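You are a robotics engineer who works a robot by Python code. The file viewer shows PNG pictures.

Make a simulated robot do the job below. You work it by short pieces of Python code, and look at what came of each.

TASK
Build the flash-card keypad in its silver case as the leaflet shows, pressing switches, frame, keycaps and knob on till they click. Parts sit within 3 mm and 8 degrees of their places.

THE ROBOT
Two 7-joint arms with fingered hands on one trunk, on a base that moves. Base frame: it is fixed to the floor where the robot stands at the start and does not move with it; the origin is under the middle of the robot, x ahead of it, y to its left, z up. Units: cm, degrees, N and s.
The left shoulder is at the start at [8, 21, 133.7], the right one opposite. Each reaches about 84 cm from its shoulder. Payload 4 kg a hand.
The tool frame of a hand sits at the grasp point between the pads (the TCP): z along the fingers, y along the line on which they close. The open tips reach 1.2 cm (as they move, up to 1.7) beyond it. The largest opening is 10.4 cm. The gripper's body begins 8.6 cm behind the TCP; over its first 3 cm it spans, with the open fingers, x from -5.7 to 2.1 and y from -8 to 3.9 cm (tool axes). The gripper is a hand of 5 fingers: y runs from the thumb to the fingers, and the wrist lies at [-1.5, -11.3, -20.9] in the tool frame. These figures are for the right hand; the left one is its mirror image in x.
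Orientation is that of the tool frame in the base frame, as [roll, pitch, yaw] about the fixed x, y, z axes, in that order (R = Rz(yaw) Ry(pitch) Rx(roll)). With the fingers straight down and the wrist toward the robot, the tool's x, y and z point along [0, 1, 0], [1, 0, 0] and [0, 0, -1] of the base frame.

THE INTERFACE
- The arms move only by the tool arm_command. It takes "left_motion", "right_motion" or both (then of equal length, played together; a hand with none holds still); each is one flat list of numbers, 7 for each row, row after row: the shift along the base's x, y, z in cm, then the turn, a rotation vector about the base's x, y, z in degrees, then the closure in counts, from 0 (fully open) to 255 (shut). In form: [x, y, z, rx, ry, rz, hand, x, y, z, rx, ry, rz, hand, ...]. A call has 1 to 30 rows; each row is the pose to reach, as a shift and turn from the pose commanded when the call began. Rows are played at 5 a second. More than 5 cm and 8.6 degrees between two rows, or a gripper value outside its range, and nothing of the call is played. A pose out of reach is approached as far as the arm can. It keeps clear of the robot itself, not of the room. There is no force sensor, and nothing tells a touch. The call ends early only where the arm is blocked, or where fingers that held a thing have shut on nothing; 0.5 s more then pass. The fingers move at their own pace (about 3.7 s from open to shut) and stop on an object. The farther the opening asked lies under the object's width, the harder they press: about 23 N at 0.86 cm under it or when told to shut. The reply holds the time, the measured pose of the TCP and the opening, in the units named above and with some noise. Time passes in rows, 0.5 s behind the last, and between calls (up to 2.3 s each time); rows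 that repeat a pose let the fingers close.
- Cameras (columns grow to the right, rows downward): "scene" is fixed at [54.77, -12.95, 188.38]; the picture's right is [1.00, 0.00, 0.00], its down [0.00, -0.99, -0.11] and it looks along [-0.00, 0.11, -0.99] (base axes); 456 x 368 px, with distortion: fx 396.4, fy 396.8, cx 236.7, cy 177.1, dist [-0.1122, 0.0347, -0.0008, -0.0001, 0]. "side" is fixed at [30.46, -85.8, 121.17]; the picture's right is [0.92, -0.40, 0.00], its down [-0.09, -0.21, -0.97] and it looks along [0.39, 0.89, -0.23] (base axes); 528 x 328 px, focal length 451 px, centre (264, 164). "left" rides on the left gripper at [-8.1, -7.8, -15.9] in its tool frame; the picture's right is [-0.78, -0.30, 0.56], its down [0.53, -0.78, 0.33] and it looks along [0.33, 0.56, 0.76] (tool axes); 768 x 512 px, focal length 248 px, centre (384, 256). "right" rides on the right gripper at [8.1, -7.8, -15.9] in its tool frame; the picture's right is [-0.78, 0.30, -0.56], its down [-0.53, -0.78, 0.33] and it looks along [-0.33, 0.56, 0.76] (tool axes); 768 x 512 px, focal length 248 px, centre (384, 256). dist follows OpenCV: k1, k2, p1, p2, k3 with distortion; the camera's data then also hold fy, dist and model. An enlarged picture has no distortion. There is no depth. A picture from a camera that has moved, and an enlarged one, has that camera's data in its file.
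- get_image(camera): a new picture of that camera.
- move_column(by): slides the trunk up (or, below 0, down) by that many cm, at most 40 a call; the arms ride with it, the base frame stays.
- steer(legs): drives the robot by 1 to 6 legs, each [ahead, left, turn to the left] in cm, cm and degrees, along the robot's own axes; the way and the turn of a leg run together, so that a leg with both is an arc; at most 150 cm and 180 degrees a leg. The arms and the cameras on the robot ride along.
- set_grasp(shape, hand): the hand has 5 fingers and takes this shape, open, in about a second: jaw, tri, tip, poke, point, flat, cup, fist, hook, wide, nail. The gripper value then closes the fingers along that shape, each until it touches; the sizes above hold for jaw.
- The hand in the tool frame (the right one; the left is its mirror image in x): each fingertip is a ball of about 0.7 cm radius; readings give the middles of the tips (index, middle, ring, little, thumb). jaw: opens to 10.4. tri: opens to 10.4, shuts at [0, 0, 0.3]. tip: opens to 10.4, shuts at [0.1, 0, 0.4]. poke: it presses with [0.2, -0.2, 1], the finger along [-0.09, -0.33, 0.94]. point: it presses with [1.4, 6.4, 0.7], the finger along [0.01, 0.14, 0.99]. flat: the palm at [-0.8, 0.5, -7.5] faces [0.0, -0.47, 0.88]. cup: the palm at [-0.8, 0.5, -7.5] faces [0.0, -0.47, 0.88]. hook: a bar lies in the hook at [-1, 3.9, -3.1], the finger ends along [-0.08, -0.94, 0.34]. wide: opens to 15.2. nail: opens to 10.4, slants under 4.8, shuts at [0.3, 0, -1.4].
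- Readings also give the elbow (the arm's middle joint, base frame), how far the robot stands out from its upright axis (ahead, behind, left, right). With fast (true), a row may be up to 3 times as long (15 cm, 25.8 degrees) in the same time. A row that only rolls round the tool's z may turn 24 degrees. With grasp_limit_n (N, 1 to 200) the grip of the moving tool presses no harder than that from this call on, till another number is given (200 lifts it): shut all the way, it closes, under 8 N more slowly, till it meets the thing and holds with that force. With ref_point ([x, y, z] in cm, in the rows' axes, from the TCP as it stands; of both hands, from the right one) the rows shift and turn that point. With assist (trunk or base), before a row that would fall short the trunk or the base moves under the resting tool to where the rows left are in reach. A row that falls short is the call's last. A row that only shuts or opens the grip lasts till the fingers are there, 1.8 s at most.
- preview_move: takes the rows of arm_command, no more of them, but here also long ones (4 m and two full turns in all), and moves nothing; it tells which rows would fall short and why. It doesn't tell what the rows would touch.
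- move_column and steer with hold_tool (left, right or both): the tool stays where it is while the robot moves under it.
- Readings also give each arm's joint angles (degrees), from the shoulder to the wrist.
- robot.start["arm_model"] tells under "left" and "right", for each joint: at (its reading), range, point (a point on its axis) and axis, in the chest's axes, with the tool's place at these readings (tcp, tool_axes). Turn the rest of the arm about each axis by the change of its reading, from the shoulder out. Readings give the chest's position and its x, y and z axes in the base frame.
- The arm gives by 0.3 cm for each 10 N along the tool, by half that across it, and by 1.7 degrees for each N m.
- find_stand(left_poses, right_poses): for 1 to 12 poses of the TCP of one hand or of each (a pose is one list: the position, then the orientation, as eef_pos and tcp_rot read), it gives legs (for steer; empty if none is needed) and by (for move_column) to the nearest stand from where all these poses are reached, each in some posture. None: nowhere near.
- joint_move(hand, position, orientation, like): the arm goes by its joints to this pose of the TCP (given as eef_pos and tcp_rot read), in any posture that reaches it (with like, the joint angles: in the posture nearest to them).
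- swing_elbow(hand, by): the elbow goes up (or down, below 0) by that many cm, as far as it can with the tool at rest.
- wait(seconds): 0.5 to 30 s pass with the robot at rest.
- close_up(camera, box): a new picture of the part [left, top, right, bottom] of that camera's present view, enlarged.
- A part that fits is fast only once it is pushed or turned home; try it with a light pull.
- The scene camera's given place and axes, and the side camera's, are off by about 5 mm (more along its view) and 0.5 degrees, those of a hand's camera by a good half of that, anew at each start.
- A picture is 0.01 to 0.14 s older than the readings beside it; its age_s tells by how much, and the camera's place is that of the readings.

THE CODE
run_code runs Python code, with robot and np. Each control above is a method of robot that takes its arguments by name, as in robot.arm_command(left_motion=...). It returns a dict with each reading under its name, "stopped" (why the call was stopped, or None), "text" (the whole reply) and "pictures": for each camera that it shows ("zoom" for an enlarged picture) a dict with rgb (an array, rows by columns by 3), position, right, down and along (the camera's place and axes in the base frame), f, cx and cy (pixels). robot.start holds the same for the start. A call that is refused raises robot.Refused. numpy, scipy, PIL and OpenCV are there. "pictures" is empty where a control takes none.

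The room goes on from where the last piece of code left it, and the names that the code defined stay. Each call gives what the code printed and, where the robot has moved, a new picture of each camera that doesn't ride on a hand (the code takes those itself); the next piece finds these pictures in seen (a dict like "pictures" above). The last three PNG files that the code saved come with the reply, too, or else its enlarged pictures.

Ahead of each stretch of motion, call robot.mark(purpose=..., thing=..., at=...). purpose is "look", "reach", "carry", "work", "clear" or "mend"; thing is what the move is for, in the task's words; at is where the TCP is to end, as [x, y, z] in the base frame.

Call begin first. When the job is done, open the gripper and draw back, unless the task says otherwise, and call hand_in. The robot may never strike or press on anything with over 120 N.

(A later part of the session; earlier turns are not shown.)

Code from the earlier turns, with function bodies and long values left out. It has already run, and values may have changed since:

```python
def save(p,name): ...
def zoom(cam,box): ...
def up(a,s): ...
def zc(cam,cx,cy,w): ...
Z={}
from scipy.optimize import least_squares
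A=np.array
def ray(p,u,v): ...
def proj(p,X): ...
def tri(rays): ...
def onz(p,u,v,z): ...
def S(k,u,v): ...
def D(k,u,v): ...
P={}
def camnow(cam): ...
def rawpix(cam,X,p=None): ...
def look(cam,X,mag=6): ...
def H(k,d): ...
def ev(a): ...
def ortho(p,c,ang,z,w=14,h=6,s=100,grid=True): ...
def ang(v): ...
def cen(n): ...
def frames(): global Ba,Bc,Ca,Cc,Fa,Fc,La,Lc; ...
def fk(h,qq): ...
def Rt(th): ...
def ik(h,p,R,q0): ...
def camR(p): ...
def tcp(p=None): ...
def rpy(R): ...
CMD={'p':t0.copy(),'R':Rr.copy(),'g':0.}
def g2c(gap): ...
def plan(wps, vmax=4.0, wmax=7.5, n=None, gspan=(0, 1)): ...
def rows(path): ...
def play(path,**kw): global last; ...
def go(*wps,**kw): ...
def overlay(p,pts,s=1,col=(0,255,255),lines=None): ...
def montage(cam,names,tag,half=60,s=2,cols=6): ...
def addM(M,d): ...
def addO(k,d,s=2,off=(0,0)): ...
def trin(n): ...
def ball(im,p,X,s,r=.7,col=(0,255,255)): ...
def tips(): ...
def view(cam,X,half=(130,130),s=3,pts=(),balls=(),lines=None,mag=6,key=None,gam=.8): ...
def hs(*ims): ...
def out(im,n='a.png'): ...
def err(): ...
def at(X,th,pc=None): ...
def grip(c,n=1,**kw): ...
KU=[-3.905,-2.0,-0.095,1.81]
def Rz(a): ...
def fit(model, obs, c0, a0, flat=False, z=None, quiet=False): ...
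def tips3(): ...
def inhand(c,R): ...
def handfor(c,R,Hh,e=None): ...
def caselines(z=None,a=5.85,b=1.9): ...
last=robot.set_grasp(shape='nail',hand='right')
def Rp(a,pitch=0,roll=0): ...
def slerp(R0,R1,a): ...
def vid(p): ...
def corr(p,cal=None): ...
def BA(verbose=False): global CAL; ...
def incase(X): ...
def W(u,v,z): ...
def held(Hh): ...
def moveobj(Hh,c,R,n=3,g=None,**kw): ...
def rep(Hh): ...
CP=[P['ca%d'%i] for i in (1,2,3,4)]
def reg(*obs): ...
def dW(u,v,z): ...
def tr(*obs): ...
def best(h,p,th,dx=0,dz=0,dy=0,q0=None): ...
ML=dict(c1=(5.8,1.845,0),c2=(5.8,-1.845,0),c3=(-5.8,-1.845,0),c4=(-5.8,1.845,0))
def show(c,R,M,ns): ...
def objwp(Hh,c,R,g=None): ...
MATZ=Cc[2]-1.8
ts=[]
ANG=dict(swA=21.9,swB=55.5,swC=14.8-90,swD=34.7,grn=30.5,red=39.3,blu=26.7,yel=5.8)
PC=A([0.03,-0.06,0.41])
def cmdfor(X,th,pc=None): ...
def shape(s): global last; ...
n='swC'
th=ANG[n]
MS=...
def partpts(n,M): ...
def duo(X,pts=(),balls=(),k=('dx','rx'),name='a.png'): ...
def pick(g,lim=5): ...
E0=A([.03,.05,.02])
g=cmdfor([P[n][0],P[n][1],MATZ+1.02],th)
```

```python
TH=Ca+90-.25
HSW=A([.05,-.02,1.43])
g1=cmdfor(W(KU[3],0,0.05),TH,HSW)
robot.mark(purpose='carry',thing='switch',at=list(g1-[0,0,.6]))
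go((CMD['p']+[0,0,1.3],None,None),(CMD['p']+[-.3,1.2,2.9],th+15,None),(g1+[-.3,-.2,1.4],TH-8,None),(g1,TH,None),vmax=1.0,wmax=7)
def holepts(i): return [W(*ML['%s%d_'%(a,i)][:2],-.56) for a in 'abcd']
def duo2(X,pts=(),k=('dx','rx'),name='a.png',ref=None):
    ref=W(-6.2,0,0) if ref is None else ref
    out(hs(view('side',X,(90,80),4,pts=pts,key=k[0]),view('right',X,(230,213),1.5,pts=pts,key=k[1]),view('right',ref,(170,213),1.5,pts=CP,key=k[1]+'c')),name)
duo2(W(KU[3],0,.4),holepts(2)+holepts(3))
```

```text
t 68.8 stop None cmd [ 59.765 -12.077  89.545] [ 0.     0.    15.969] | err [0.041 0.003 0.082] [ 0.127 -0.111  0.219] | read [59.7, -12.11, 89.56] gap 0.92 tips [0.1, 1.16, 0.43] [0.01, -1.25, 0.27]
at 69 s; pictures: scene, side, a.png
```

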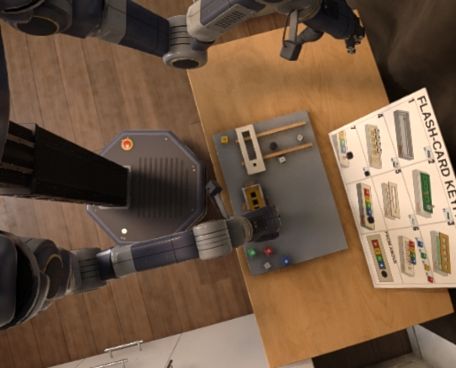

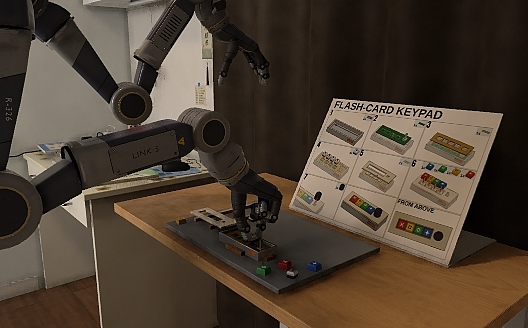

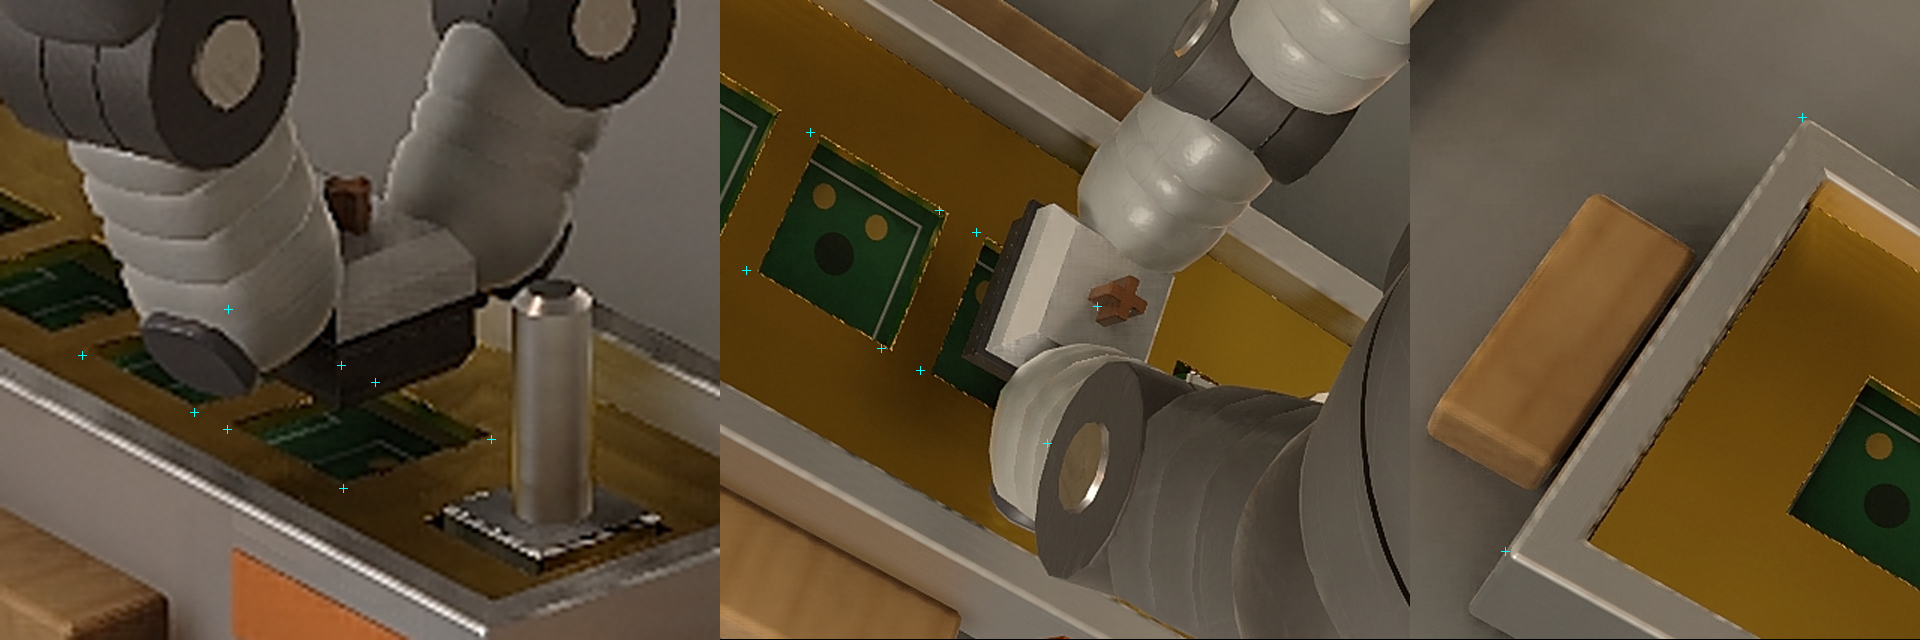

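```python
SG=((1,1),(-1,1),(-1,-1),(1,-1))
q=corr(Z['d7']);ob=dict(t=[(614,311),(467,224),(203,288),(377,390)],s=[(684,388),None,(136,354),(372,484)],b=[(682,449),None,(136,414),(370,560)])
o0=A([408,203])/8+[208,121]-proj(q,P['swC'])
MS=dict(st=(0,0,1.54))
for k,L in ob.items():
    f=lambda x:np.concatenate([proj(q,P['swC']+Rz(ANG['swC'])@A([x[0]*a,x[0]*b,x[1]-1.54]))+o0-(A(uv)/8+[208,121]) for (a,b),uv in zip(SG,L) if uv])
    s=least_squares(f,[.6,1.]);print(k,s.x,np.round(s.fun,1))
    for i,(a,b) in enumerate(SG): MS[k+str(i)]=(s.x[0]*a,s.x[0]*b,s.x[1])
reg(('rxc',1.5,1410,dict(ca1=(1511,557),ca2=(1806,119))))
Lh,LR=fit(ML,[('dx',4,0,dict(a3_=(490,438),b3_=(343,484),c3_=(226,427),b2_=(195,407))),('rx',1.5,720,dict(d2_=(820,134),a2_=(949,213),b2_=(892,351),c2_=(757,272),c3_=(932,374))),('rxc',1.5,1410,dict(d0_=(1870,375),c0_=(1785,513)))],W(0,0,-.56),Ca,flat=True)
show(Lh,LR,ML,[])
for k,m in ML.items():
    if k.endswith('_'): P[k]=Lh+LR@A(m)
HOLE=[Lh+LR@A([u,0,0]) for u in KU]
Sc,SR=fit(MS,[('dx',4,0,dict(t0=(441,226),s0=(475,260),b0=(475,291),b3=(337,343),st=(349,181))),('rx',1.5,720,dict(t1=(1078,220),s1=(1052,204),t0=(1176,275),t2=(1037,327),s2=(1003,341),b2=(986,349),st=(1128,296)))],W(KU[3],0,0),Ca)
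show(Sc,SR,MS,[]);print(incase(HOLE[3]));HS=inhand(Sc,SR);print(HS[0])
```

```text
t [0.531 1.149] [-0.   0.4 -3.5 -1.2  0.1  0.5  0.   0.4]
s [0.707 0.893] [-0.3 -0.6  0.1 -0.1 -0.6  0.7]
b [0.711 0.637] [ 0.2 -0.1 -0.   0.6 -0.3 -0.5]
reg [-0.038 -0.027  0.009 -0.008 -0.009  0.027] [-0.4 -0.6  0.4  0.6]
fit [ 59.27  -10.273  87.575  -0.      0.    -74.211] sd [0.01  0.008 0.015 0.001 0.001 0.169] res [ 0.8 -0.6  0.3 -0.1  0.9 -0.6  0.3  0.1  0.5  0.3  0.1  0.4 -0.3  0.3 -0.2  0.3 -1.   0.1 -0.2 -0.1 -0.1 -0.3]
centre [ 0.029  0.006 -0.51 ] [-0.    0.   -0.43]
fit [ 59.743 -11.91   88.094   0.903  -0.723 -73.094] sd [0.021 0.032 0.014 0.939 1.375 0.7  ] res [ 1.2  0.3  0.8 -0.4  1.2 -0.4  0.1 -1.3 -0.1 -0.6 -0.3  1.   0.6 -0.9 -2.2  1.3  0.5  0.7 -1.2  0.7 -0.2 -0.6  0.7 -0.6]
centre [1.733 0.003 0.009] [ 0.903 -0.723  0.687]
[ 1.839 -0.008 -0.51 ]
[ 0.173 -0.012  1.533]
at 69 s; pictures: none, as the robot has not moved
```

```python
hz=incase(HOLE[3])
play([objwp(HS,W(hz[0],hz[1],z),Rp(Ca)) for z in(-.1,-.32,-.5)])
duo2(W(KU[3],0,.1),holepts(2)+holepts(3))
```

```text
t 70.0 stop None cmd [ 59.811 -12.194  89.033] [ 0.914 -0.708 15.271] | err [-0.036  0.002  0.043] [0.083 0.06  0.337] | read [59.85, -12.2, 88.96] gap 0.92 tips [0.1, 1.16, 0.43] [0.01, -1.25, 0.27]
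at 70 s; pictures: scene, side, a.png
```

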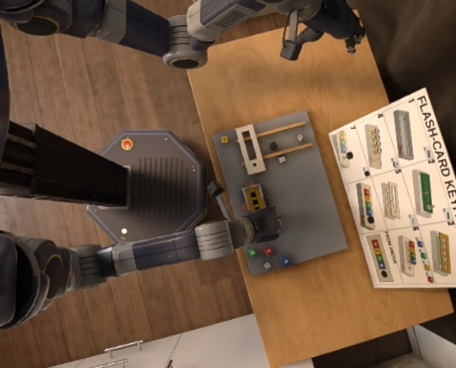

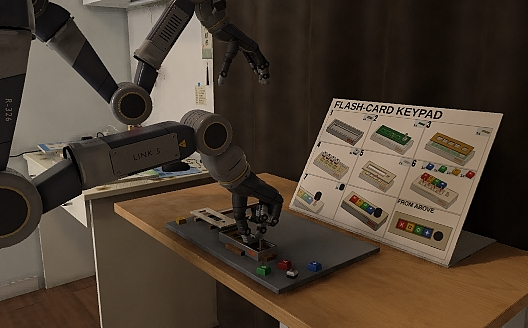

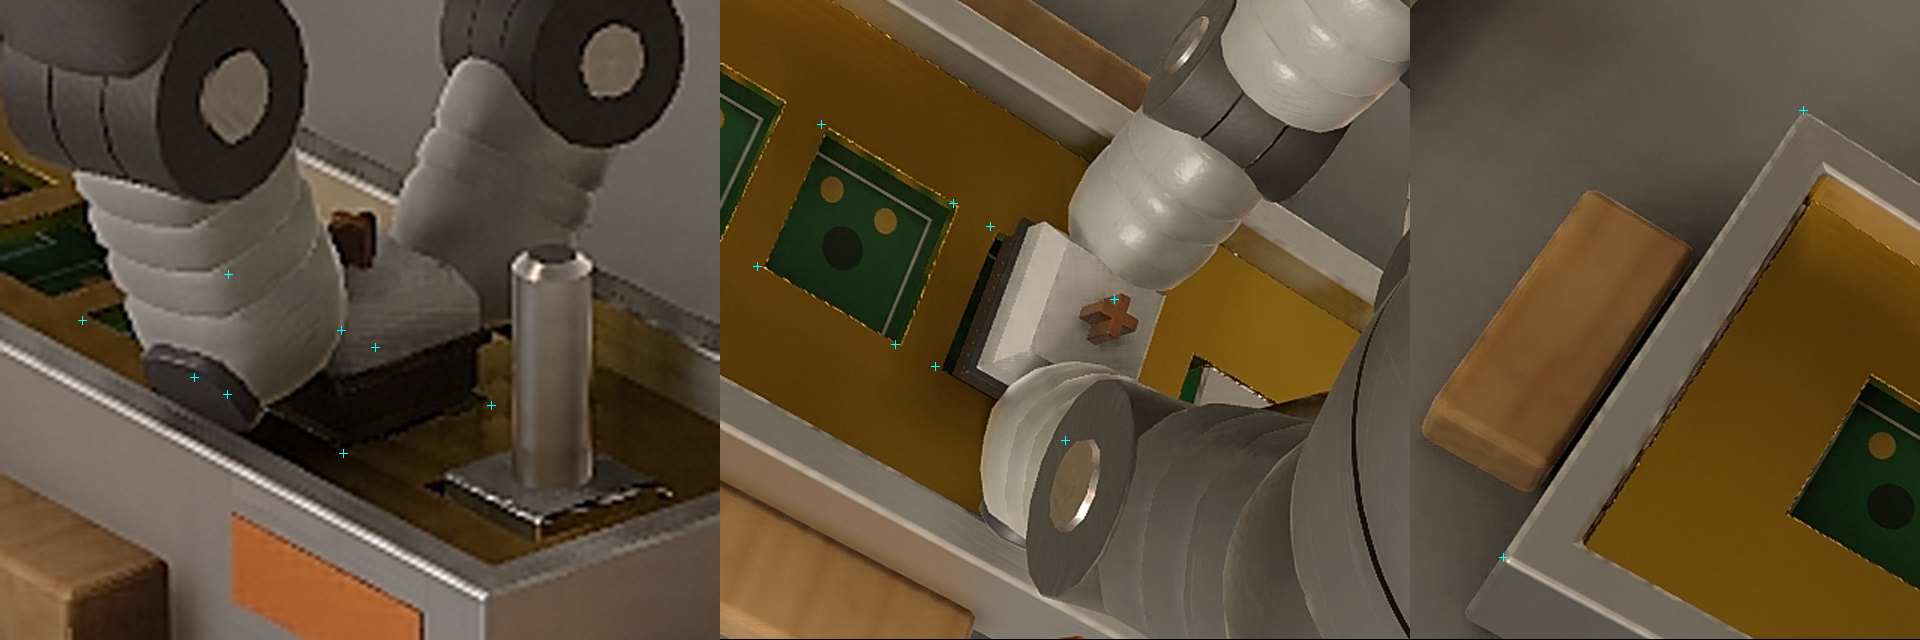

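```python
p=CMD['p']+[0,0,-.12];R=CMD['R']
play([(p,R,255.),(p,R,g2c(1.65)),(p+[0,0,.3],R,g2c(1.65))])
def swpts(i,dz=0): return [HOLE[i]+Rz(Ca)@A(m)+[0,0,-.53+dz] for m in MS.values()]
duo2(W(KU[3],0,.1),swpts(3))
```

```text
t 71.4 stop None cmd [ 59.811 -12.194  89.213] [ 0.914 -0.708 15.271] | err [ 0.039 -0.002  0.157] [0.051 0.06  0.3  ] | read [59.74, -12.39, 89.22] gap 1.68 tips [0.08, 1.48, 0.34] [0.06, -1.58, 0.27]
at 71 s; pictures: scene, side, a.png
```

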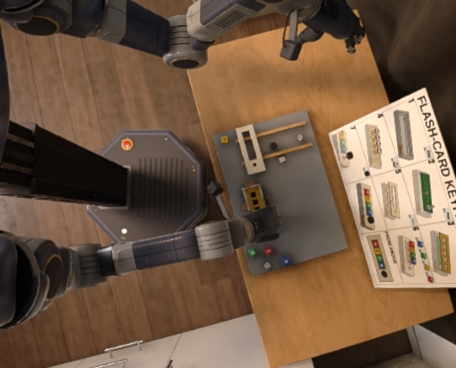

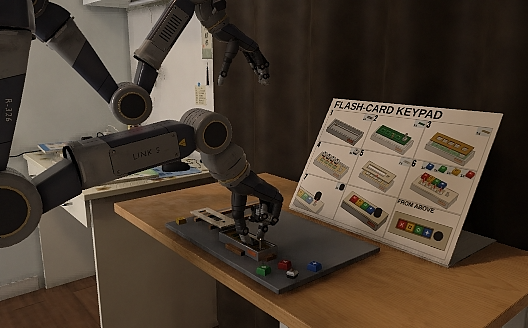

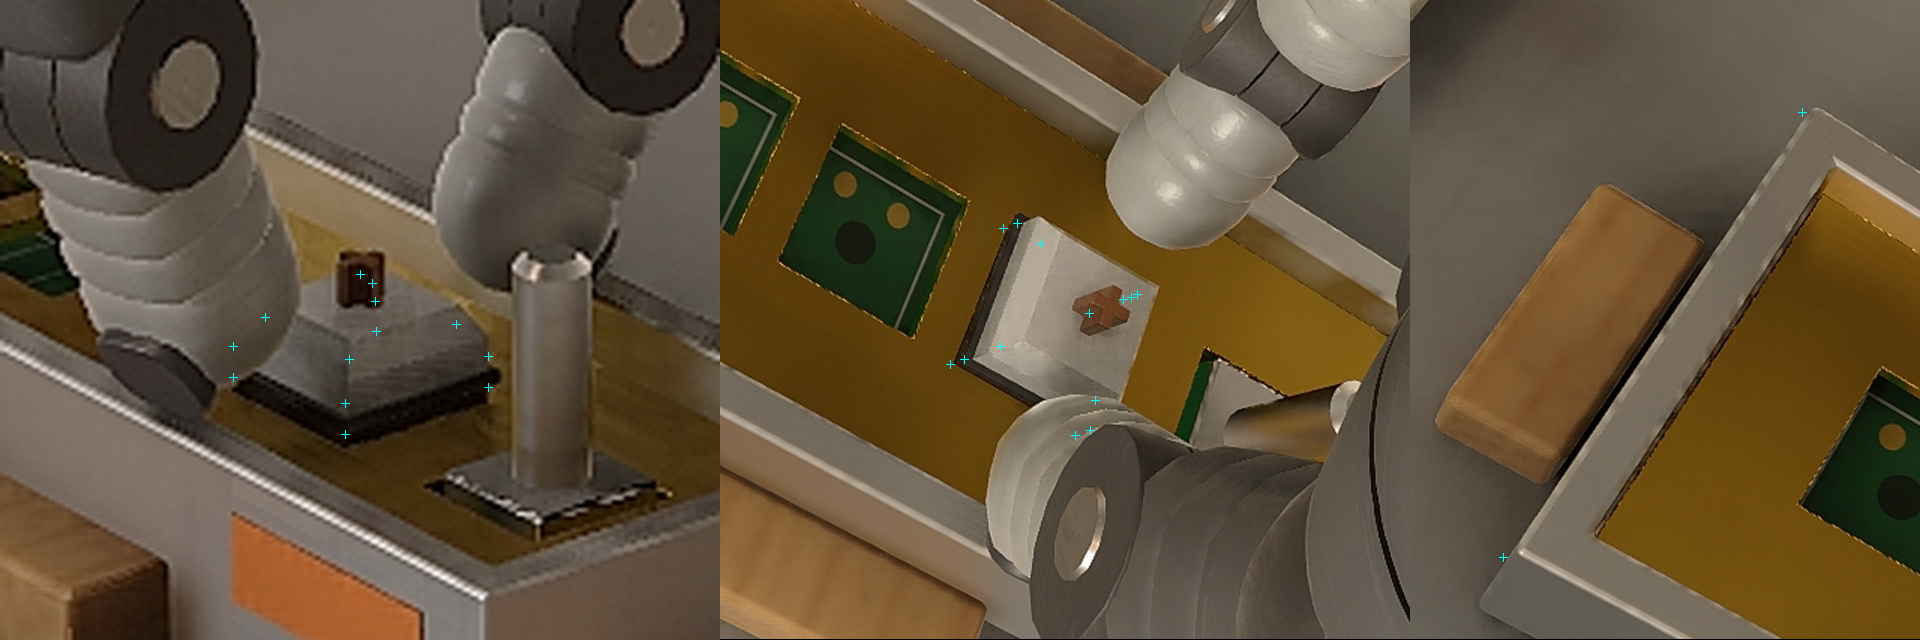

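```python
gp=cmdfor(HOLE[3],TH,[.08,-.04,0]);gp[2]=89.75
robot.mark(purpose='work',thing='switch',at=[gp[0],gp[1],88.6])
R=Rt(TH);c=g2c(.2)
play([(gp,R,g2c(1.3)),(gp,R,c)]+[(gp-[0,0,d],R,c) for d in(.35,.65,.9,1.15,1.15)],grasp_limit_n=25)
duo2(W(KU[3],0,.1),swpts(3))
```

```text
t 74.0 stop None cmd [ 59.793 -12.13   88.6  ] [ 0.     0.    15.969] | err [ 0.108 -0.     0.808] [-0.552  0.084  0.006] | read [59.85, -12.16, 89.12] gap 0.0 tips [0.22, 0.41, 0.39] [-0.27, -0.29, 0.15]
at 74 s; pictures: scene, side, a.png
```

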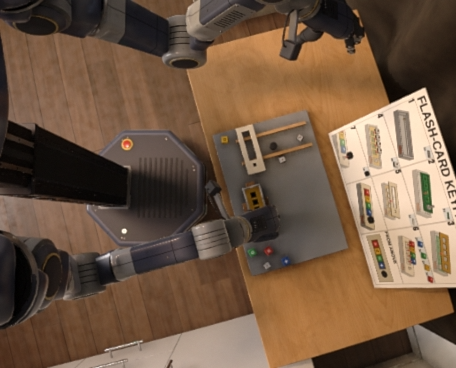

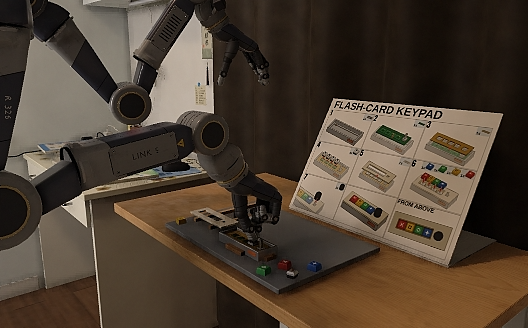

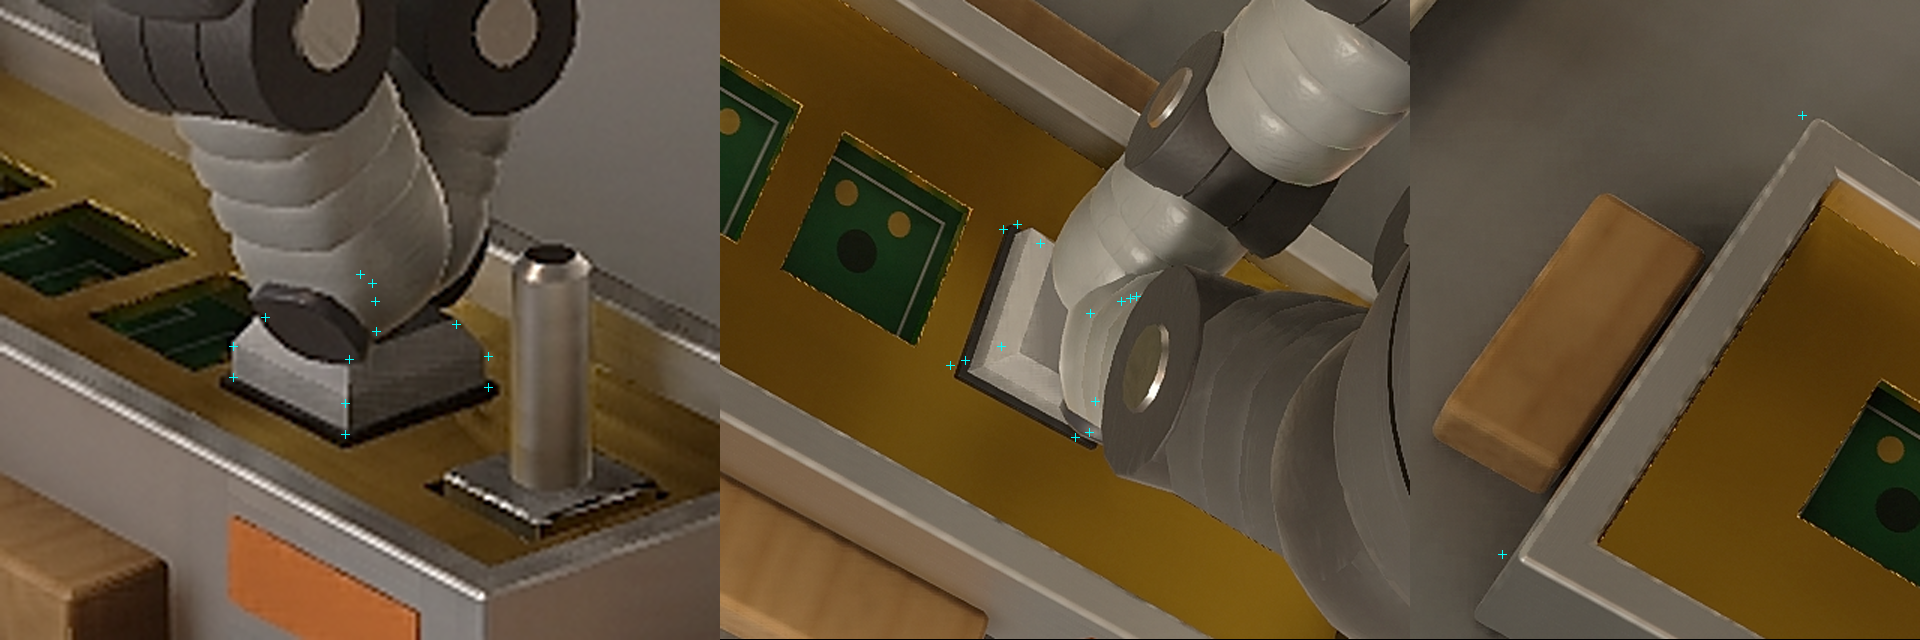

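```python
p=CMD['p']
play([(p+[0,0,d],R,c) for d in(.5,.9,1.5)])
duo2(W(KU[3],0,.1),swpts(3))
```

```text
t 75.1 stop None cmd [ 59.793 -12.13   90.1  ] [ 0.     0.    15.969] | err [0.019 0.003 0.055] [0.012 0.045 0.042] | read [59.68, -12.09, 90.0] gap 0.0 tips [0.15, 0.56, 0.39] [-0.16, -0.35, 0.34]
at 75 s; pictures: scene, side, a.png
```

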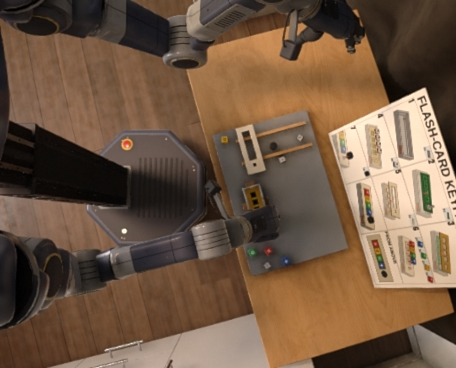

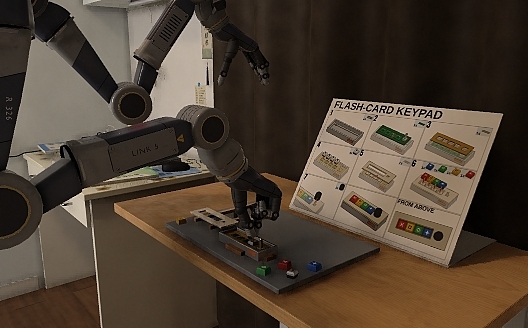

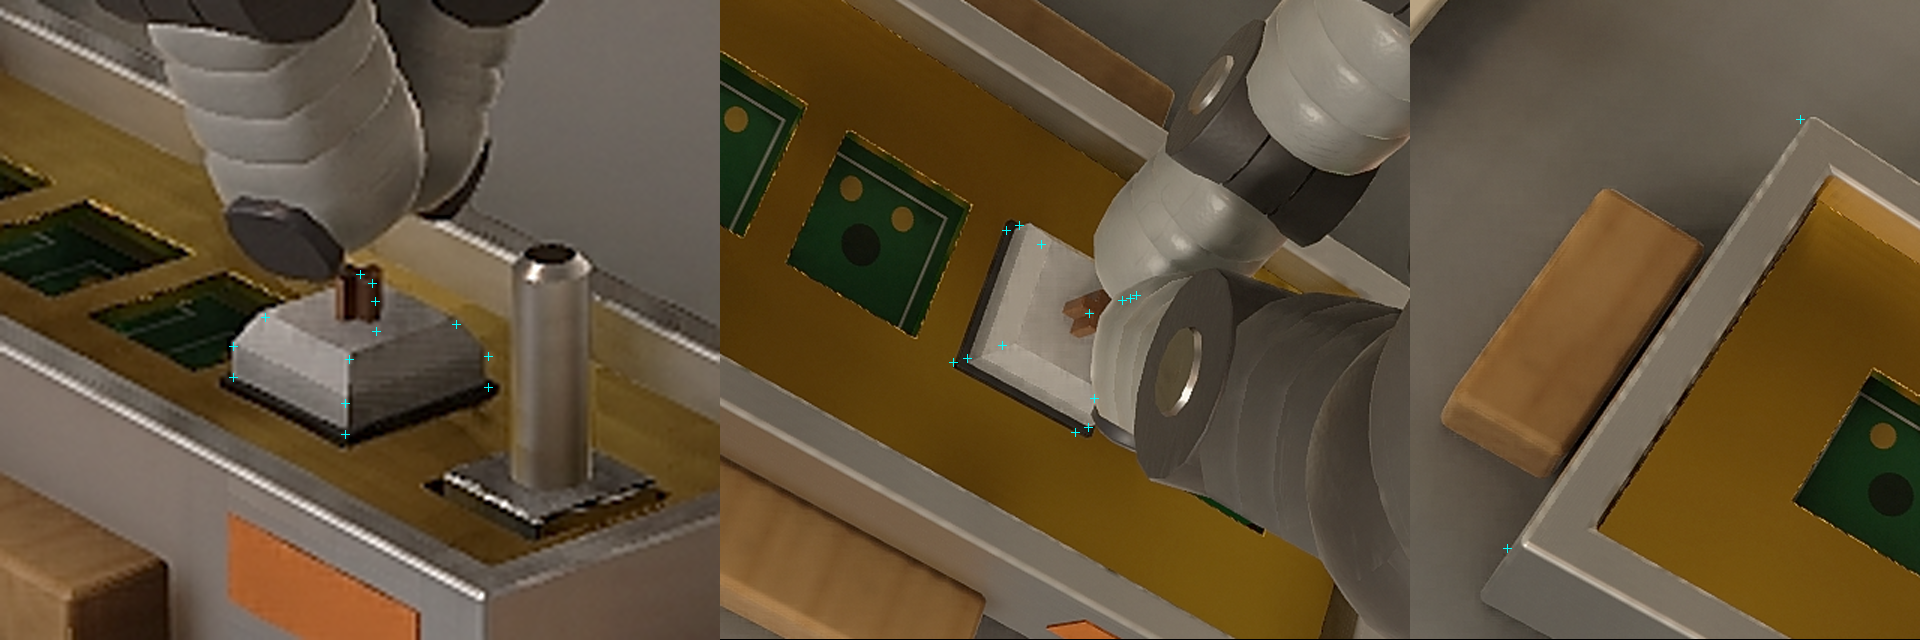

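```python
Z['seat3']=Z['dx']
def reach(n,h,gap,thing,ztop=91.6,hover=1.5):
    global th,g
    th=ANG[n]-.2;g=cmdfor([P[n][0],P[n][1],MATZ+h],th);robot.mark(purpose='reach',thing=thing,at=list(g))
    p=CMD['p'];d=g-p;d[2]=0;d/=np.linalg.norm(d);R=Rt(th)
    a=p+d*.6;a[2]=max(ztop,p[2]);b=g-d*1.2;b[2]=max(ztop-.6,g[2]+hover+1)
    go((a,slerp(CMD['R'],R,.1),(CMD['g']+g2c(gap))/2),(b,R,g2c(gap)),(g+[0,0,hover],R,g2c(gap)),vmax=2.0,wmax=6.5)
n='swD';reach(n,1.02,2.1,'switch');duo(P[n],partpts(n,MS),tips())
```

```text
t 77.4 stop None cmd [ 61.809 -24.394  89.195] [ 0.   0.  34.5] | err [-0.048  0.037  0.096] [ 0.184 -0.171  0.105] | read [61.83, -24.51, 89.09] gap 2.29 tips [-0.03, 1.72, 0.36] [0.04, -1.83, 0.25]
at 77 s; pictures: scene, side, a.png
```

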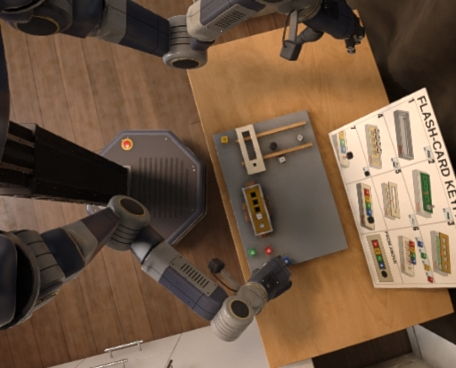

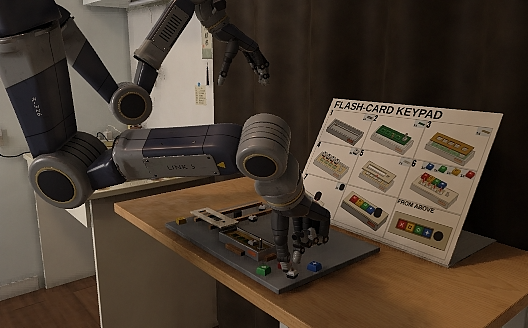

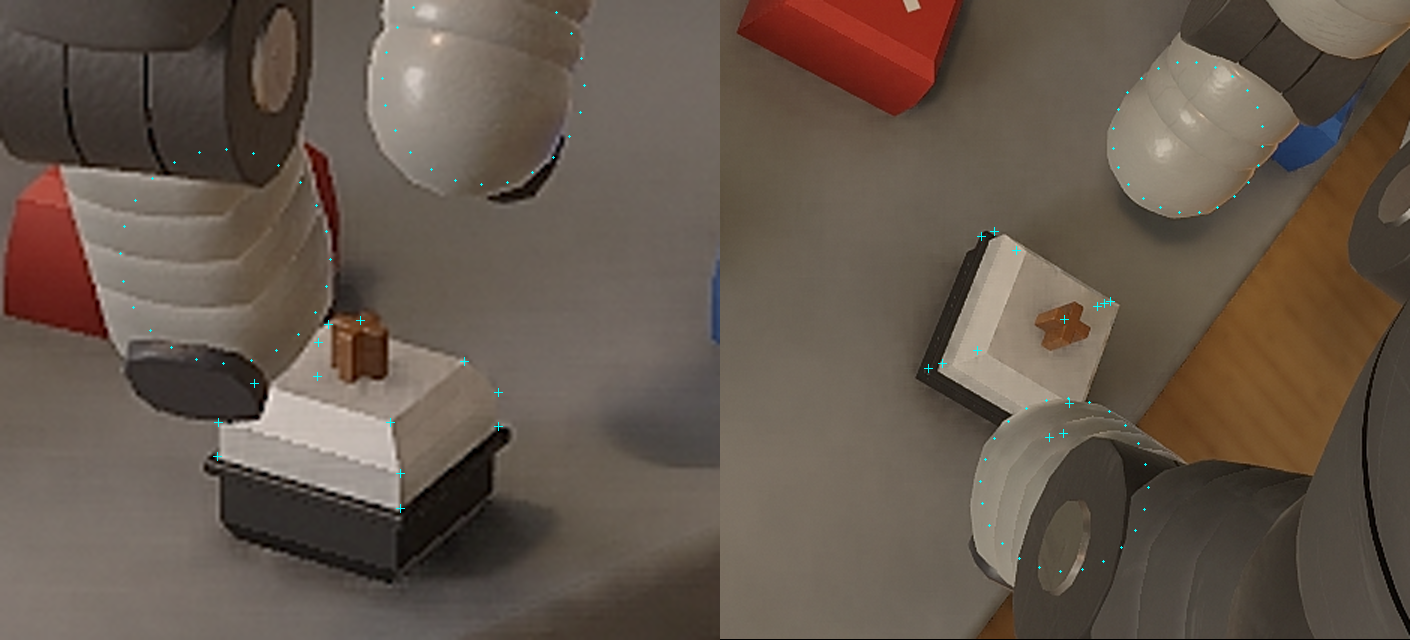

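```python
def carry(g1,R1,ztop,thing):
    robot.mark(purpose='carry',thing=thing,at=list(g1-[0,0,.6]))
    p=CMD['p'];d=g1-p;d[2]=0;d/=np.linalg.norm(d)
    a=p+d*1.8;a[2]=ztop;b=g1-d*.9;b[2]=ztop
    go((p+[0,0,1.8],None,None),(a,slerp(CMD['R'],R1,.2),None),(b,R1,None),(g1+[0,0,1.0],R1,None),(g1,R1,None),vmax=1.5,wmax=6.5)
pick(g+CMD['R']@A([-.07,0,0]))
assert .75<last['right_finger_gap']<1.3
HSW=A([.1,-.02,1.48])
carry(cmdfor(HOLE[2]+[0,0,.56],TH,HSW),Rt(TH),91.9,'switch')
def holepts(i): return [P['%s%d_'%(a,i)] for a in 'abcd']
duo2(W(KU[2],0,.4),holepts(1)+holepts(2))
```

```text
t 79.9 stop None cmd [ 61.849 -24.452  87.695] [ 0.   0.  34.5] | err [ 0.043 -0.072  0.041] [ 0.245 -0.074  0.082] | read [61.85, -24.45, 87.73] gap 1.11 tips [0.12, 1.1, 0.47] [0.02, -1.27, 0.16]
t 83.3 stop None cmd [ 59.261 -10.322  89.595] [ 0.     0.    15.969] | err [-0.005  0.114  0.137] [0.115 0.055 0.455] | read [59.28, -10.4, 89.48] gap 1.12 tips [0.12, 1.1, 0.47] [-0.09, -1.29, 0.3]
at 83 s; pictures: scene, side, a.png
```

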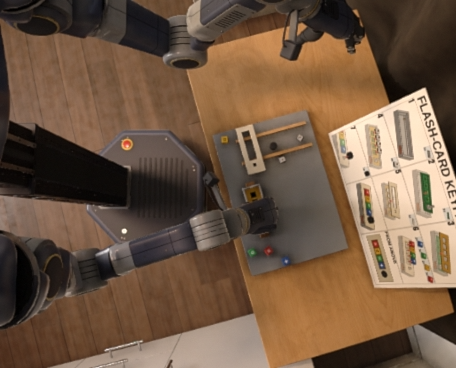

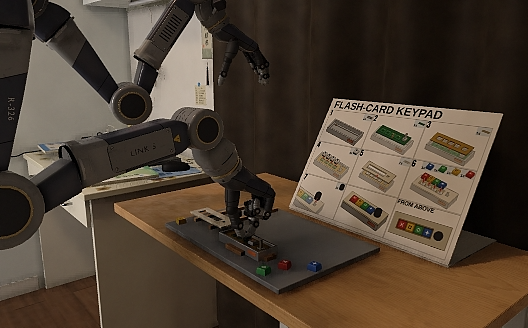

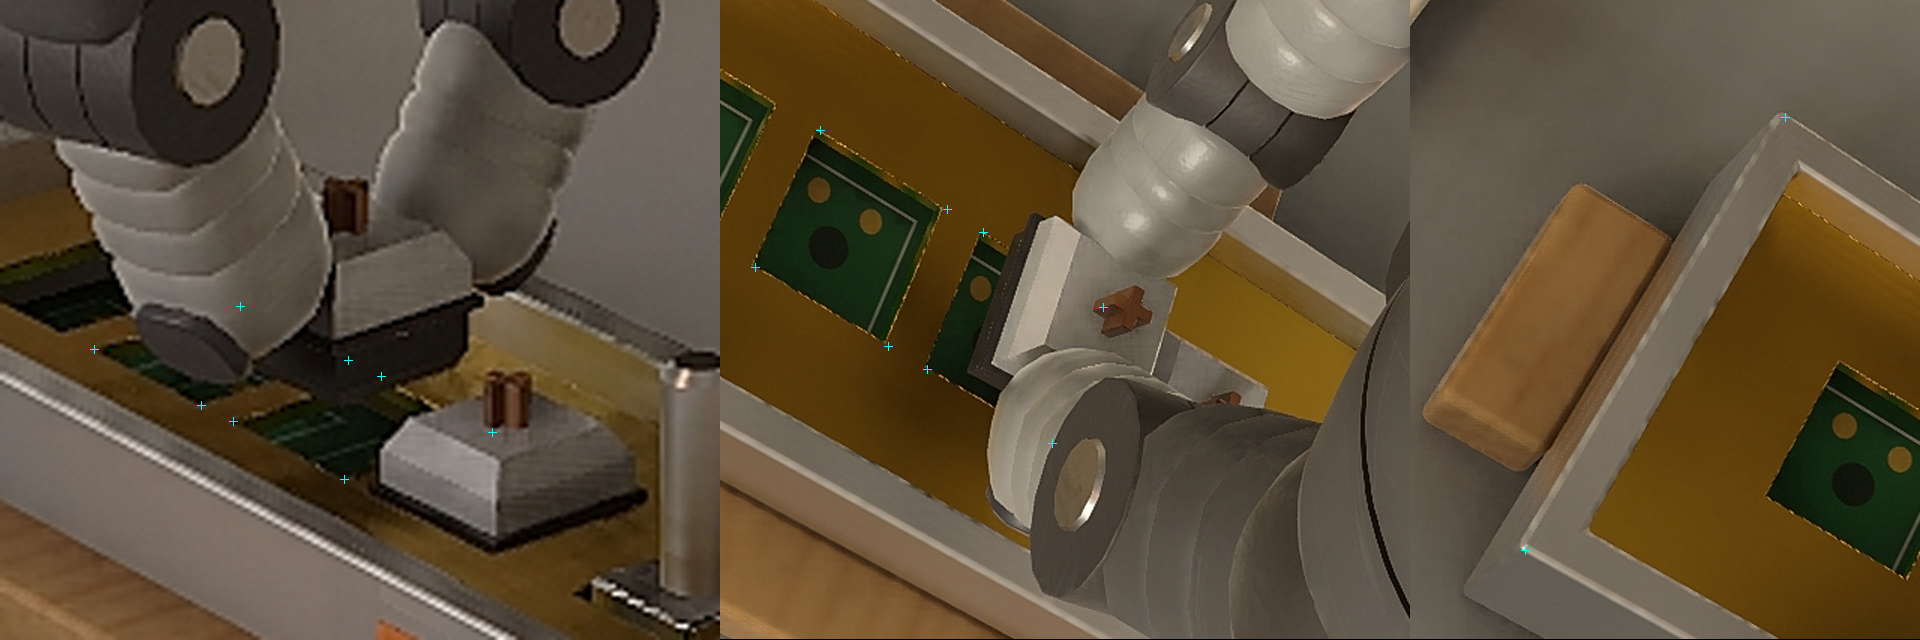

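```python
reg(('rxc',1.5,1410,dict(ca1=(1522,550),ca2=(1781,111))),('rx',1.5,720,dict(d1_=(815,129),a1_=(943,207),b1_=(885,345),c1_=(751,265),c2_=(926,369),d2_=(980,230))))
Sc,SR=fit(MS,[('dx',4,0,dict(t0=(440,228),s0=(471,262),b0=(471,292),b3=(333,339),t3=(336,265),st=(347,183))),('rx',1.5,720,dict(t1=(1084,234),s1=(1057,215),t0=(1178,286),t2=(1045,339),s2=(1006,351),b2=(991,357),st=(1133,305)))],W(KU[2],0,0),Ca)
def setsw(i):
    global HS
    show(Sc,SR,MS,[]);hz=incase(HOLE[i]);print(hz);HS=inhand(Sc,SR);print(HS[0])
    assert np.abs(incase(Sc)-hz)[:2].max()<.3
    Rg=slerp(SR,Rp(Ca),.7)
    w=[objwp(HS,W(hz[0],hz[1],z),Rg) for z in(-.1,-.32,-.5,-.62)];p,R,_=w[-1]
    play(w+[(p,R,255.),(p,R,g2c(1.65)),(p+[0,0,.35],R,g2c(1.65))])
    duo2(W(KU[i],0,.1),swpts(i,.04))
setsw(2)
```

```text
reg [ 0.014  0.015  0.048 -0.03   0.032  0.013] [-0.6 -0.9 -0.   1.4  0.8 -0.3  0.4  0.4  0.2 -0.1  0.2  0.1 -1.  -0.7  0.2  0.3]
fit [ 59.124 -10.209  88.166   0.199   0.518 -73.193] sd [0.02  0.031 0.013 0.876 1.321 0.666] res [ 0.8  0.3  0.9 -0.3  1.1 -0.2  0.1 -0.7  0.3 -0.6  0.4 -0.9 -0.6 -0.5  0.5 -1.2 -1.7  1.6 -0.6  0.1 -0.2  0.8 -0.5  0.3  1.   0.4]
centre [-0.073 -0.117  0.081] [0.199 0.518 0.587]
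[-0.066  0.006 -0.51 ]
[ 0.038 -0.124  1.566]
t 85.6 stop None cmd [ 59.383 -10.285  89.244] [ 0.134  0.365 15.559] | err [0.042 0.165 0.042] [0.065 0.219 0.366] | read [59.41, -10.28, 89.18] gap 1.57 tips [0.13, 1.32, 0.38] [-0.01, -1.56, 0.2]
at 86 s; pictures: scene, side, a.png
```

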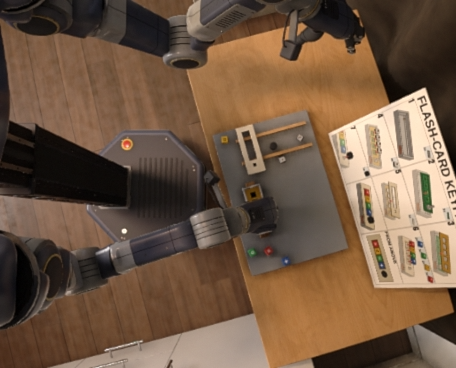

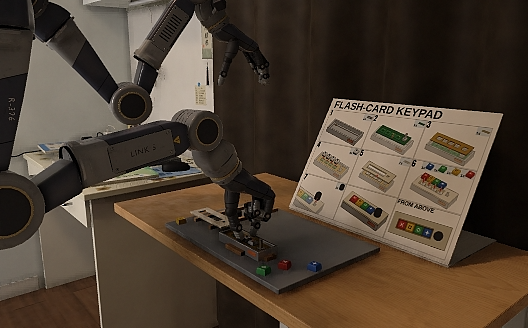

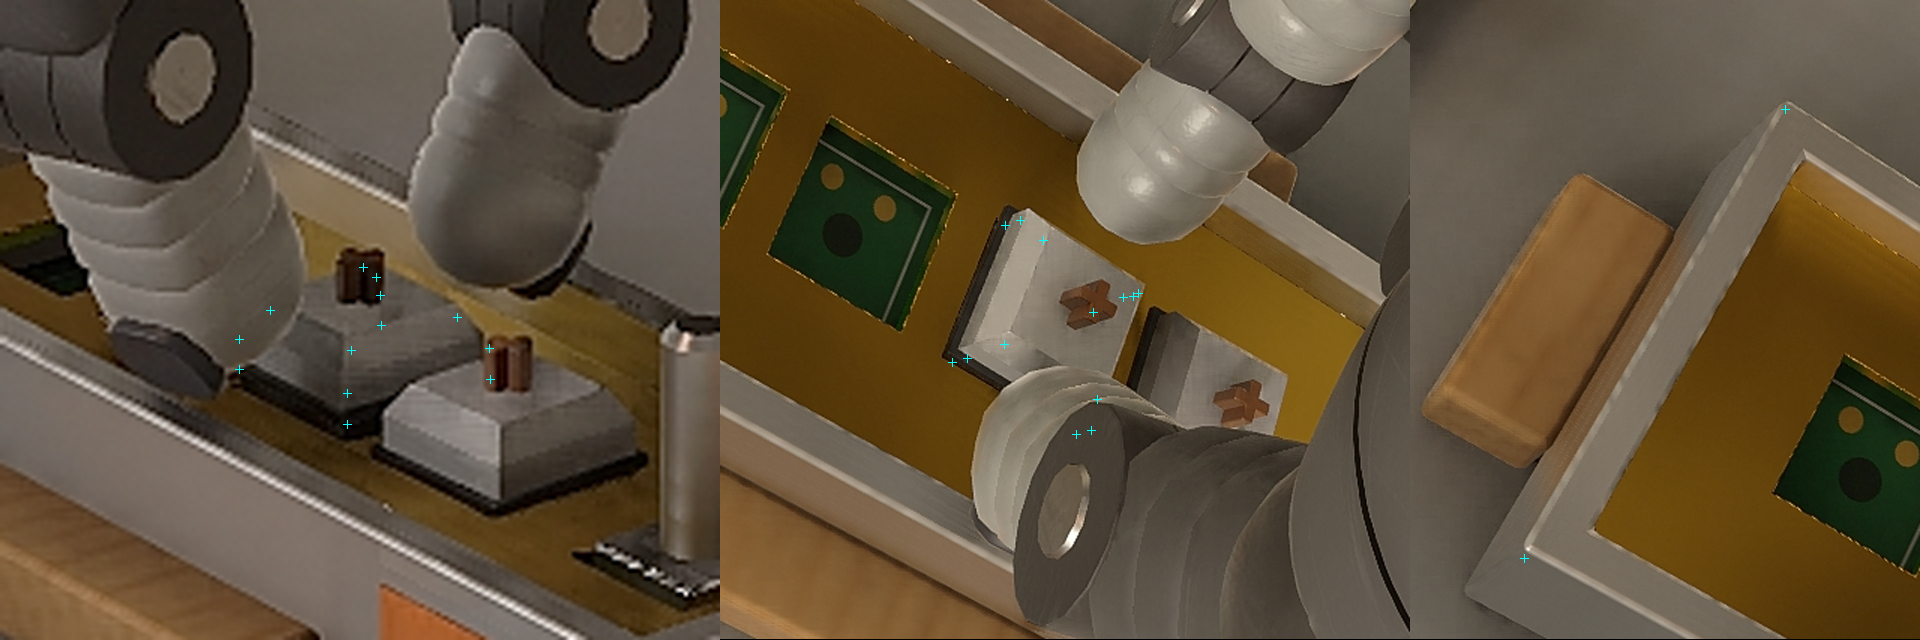

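```python
def presssw(i):
    gp=cmdfor(HOLE[i],TH,[.04,0,0]);gp[2]=89.75
    robot.mark(purpose='work',thing='switch',at=[gp[0],gp[1],88.6])
    R=Rt(TH);c=g2c(.2)
    play([(gp,R,g2c(1.3)),(gp,R,c)]+[(gp-[0,0,d],R,c) for d in(.35,.65,.9,1.15,1.15)],grasp_limit_n=25)
presssw(2)
n='swA';reach(n,1.02,2.1,'switch',ztop=91)
out(view('side',Cc,(170,100),4,pts=[swpts(i,.04)[j] for i in(2,3) for j in(0,12)]),'b.png')
duo(P[n],partpts(n,MS),tips())
```

```text
t 88.0 stop None cmd [ 59.225 -10.27   88.6  ] [ 0.     0.    15.969] | err [0.256 0.288 0.65 ] [-0.463 -0.095 -0.123] | read [59.22, -10.18, 89.2] gap 0.02 tips [0.18, 0.32, 0.34] [-0.13, -0.56, 0.22]
t 90.5 stop None cmd [65.669  2.586 89.195] [ 0.   0.  21.7] | err [-0.109  0.028  0.025] [0.27  0.049 0.036] | read [65.58, 2.41, 89.07] gap 2.13 tips [0.01, 1.73, 0.37] [0.01, -1.86, 0.27]
at 91 s; pictures: scene, side, b.png, a.png
```

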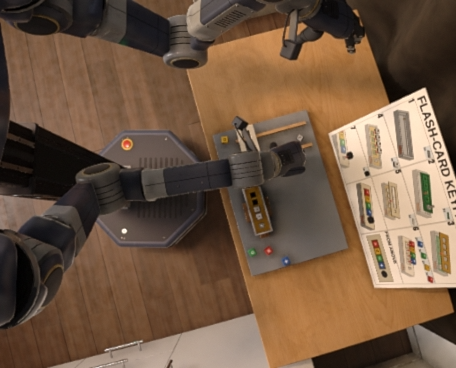

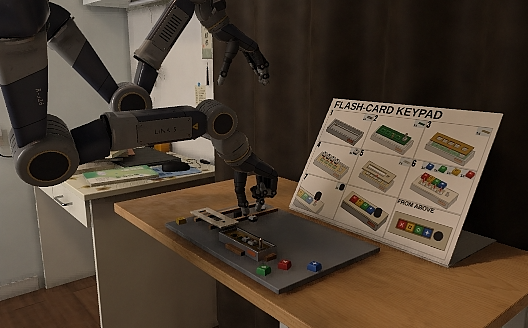

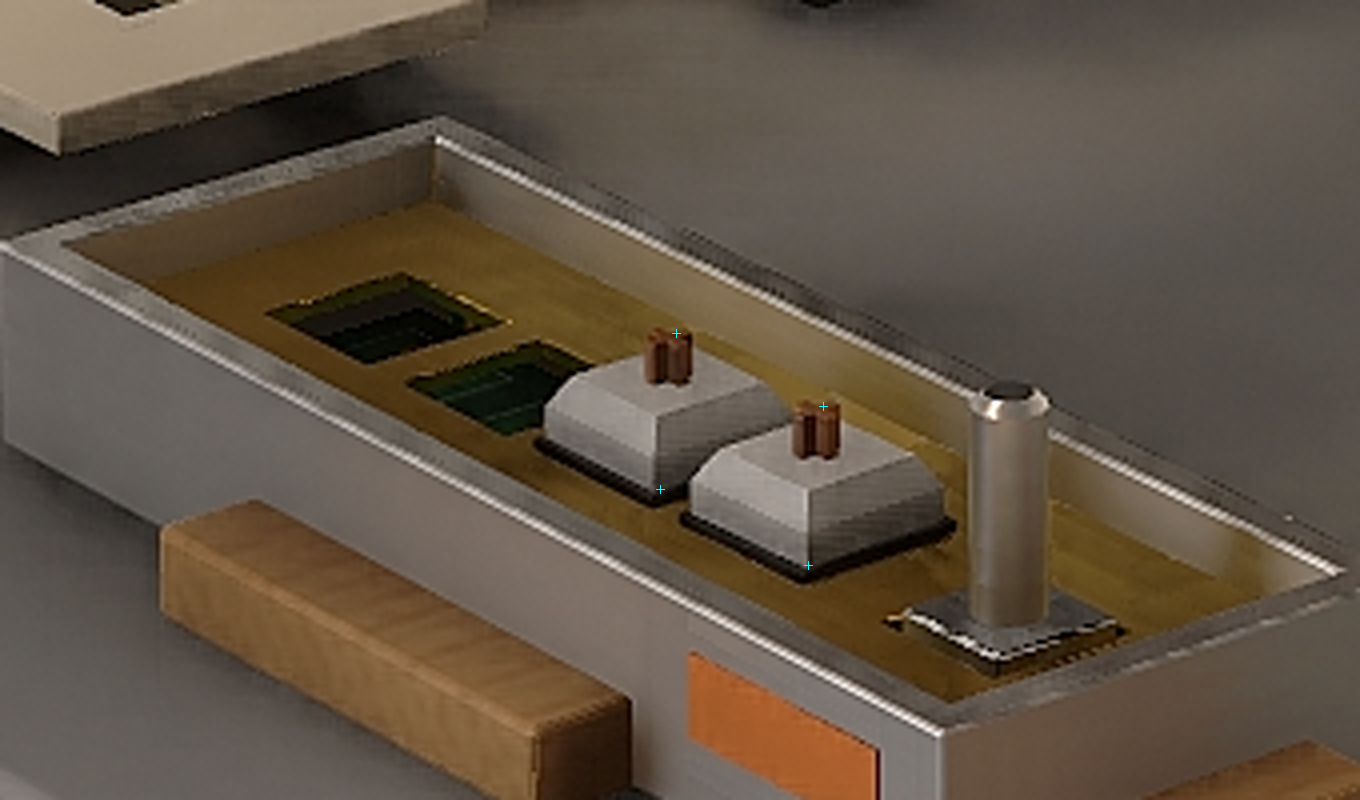

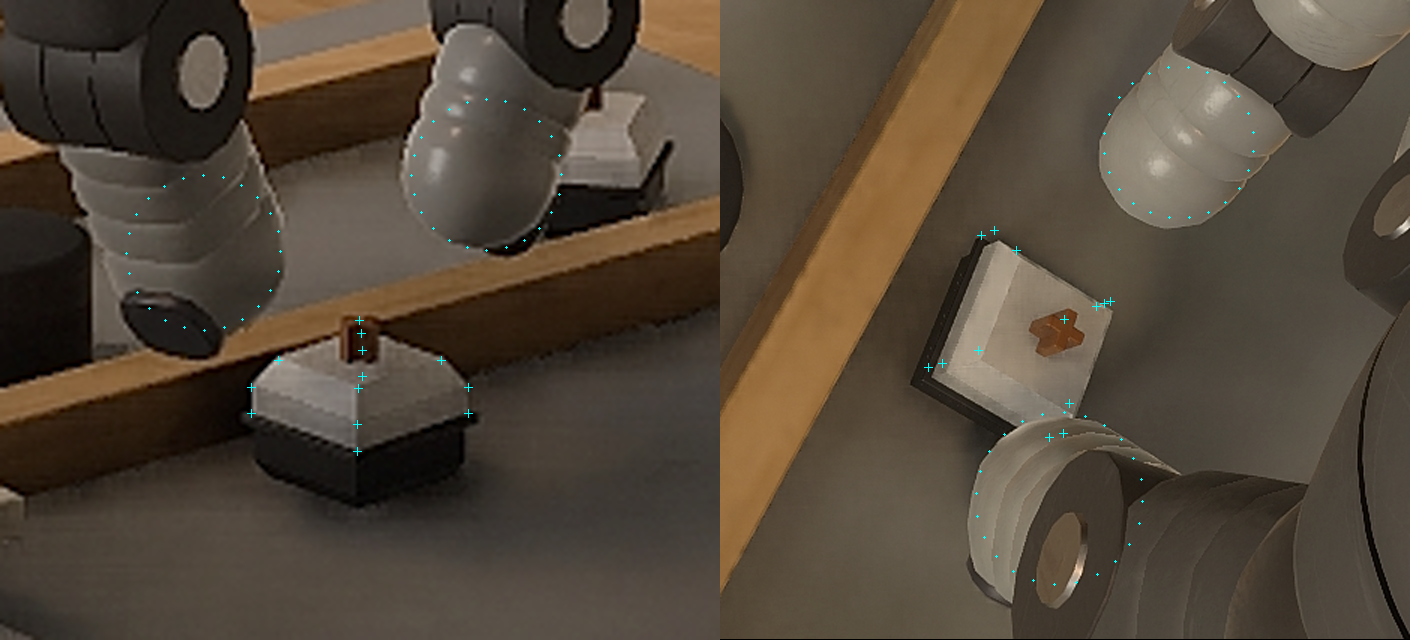

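```python
view('side',Cc,(170,100),4,key='dh')
pick(g)
assert .75<last['right_finger_gap']<1.3
HSW=A([.08,-.06,1.52])
carry(cmdfor(HOLE[1]+[0,0,.56],TH,HSW),Rt(TH),91.0,'switch')
duo2(W(KU[1],0,.4),holepts(0)+holepts(1))
```

```text
t 92.8 stop None cmd [65.669  2.586 87.695] [ 0.   0.  21.7] | err [-0.094  0.119  0.077] [ 0.121 -0.083  0.158] | read [65.52, 2.51, 87.6] gap 0.92 tips [0.06, 1.08, 0.41] [0.05, -1.32, 0.32]
t 95.8 stop None cmd [58.776 -8.459 89.635] [ 0.     0.    15.969] | err [ 0.031 -0.052 -0.091] [0.222 0.103 0.208] | read [58.66, -8.48, 89.55] gap 0.95 tips [0.06, 1.08, 0.41] [0.05, -1.32, 0.32]
at 96 s; pictures: scene, side, a.png
```

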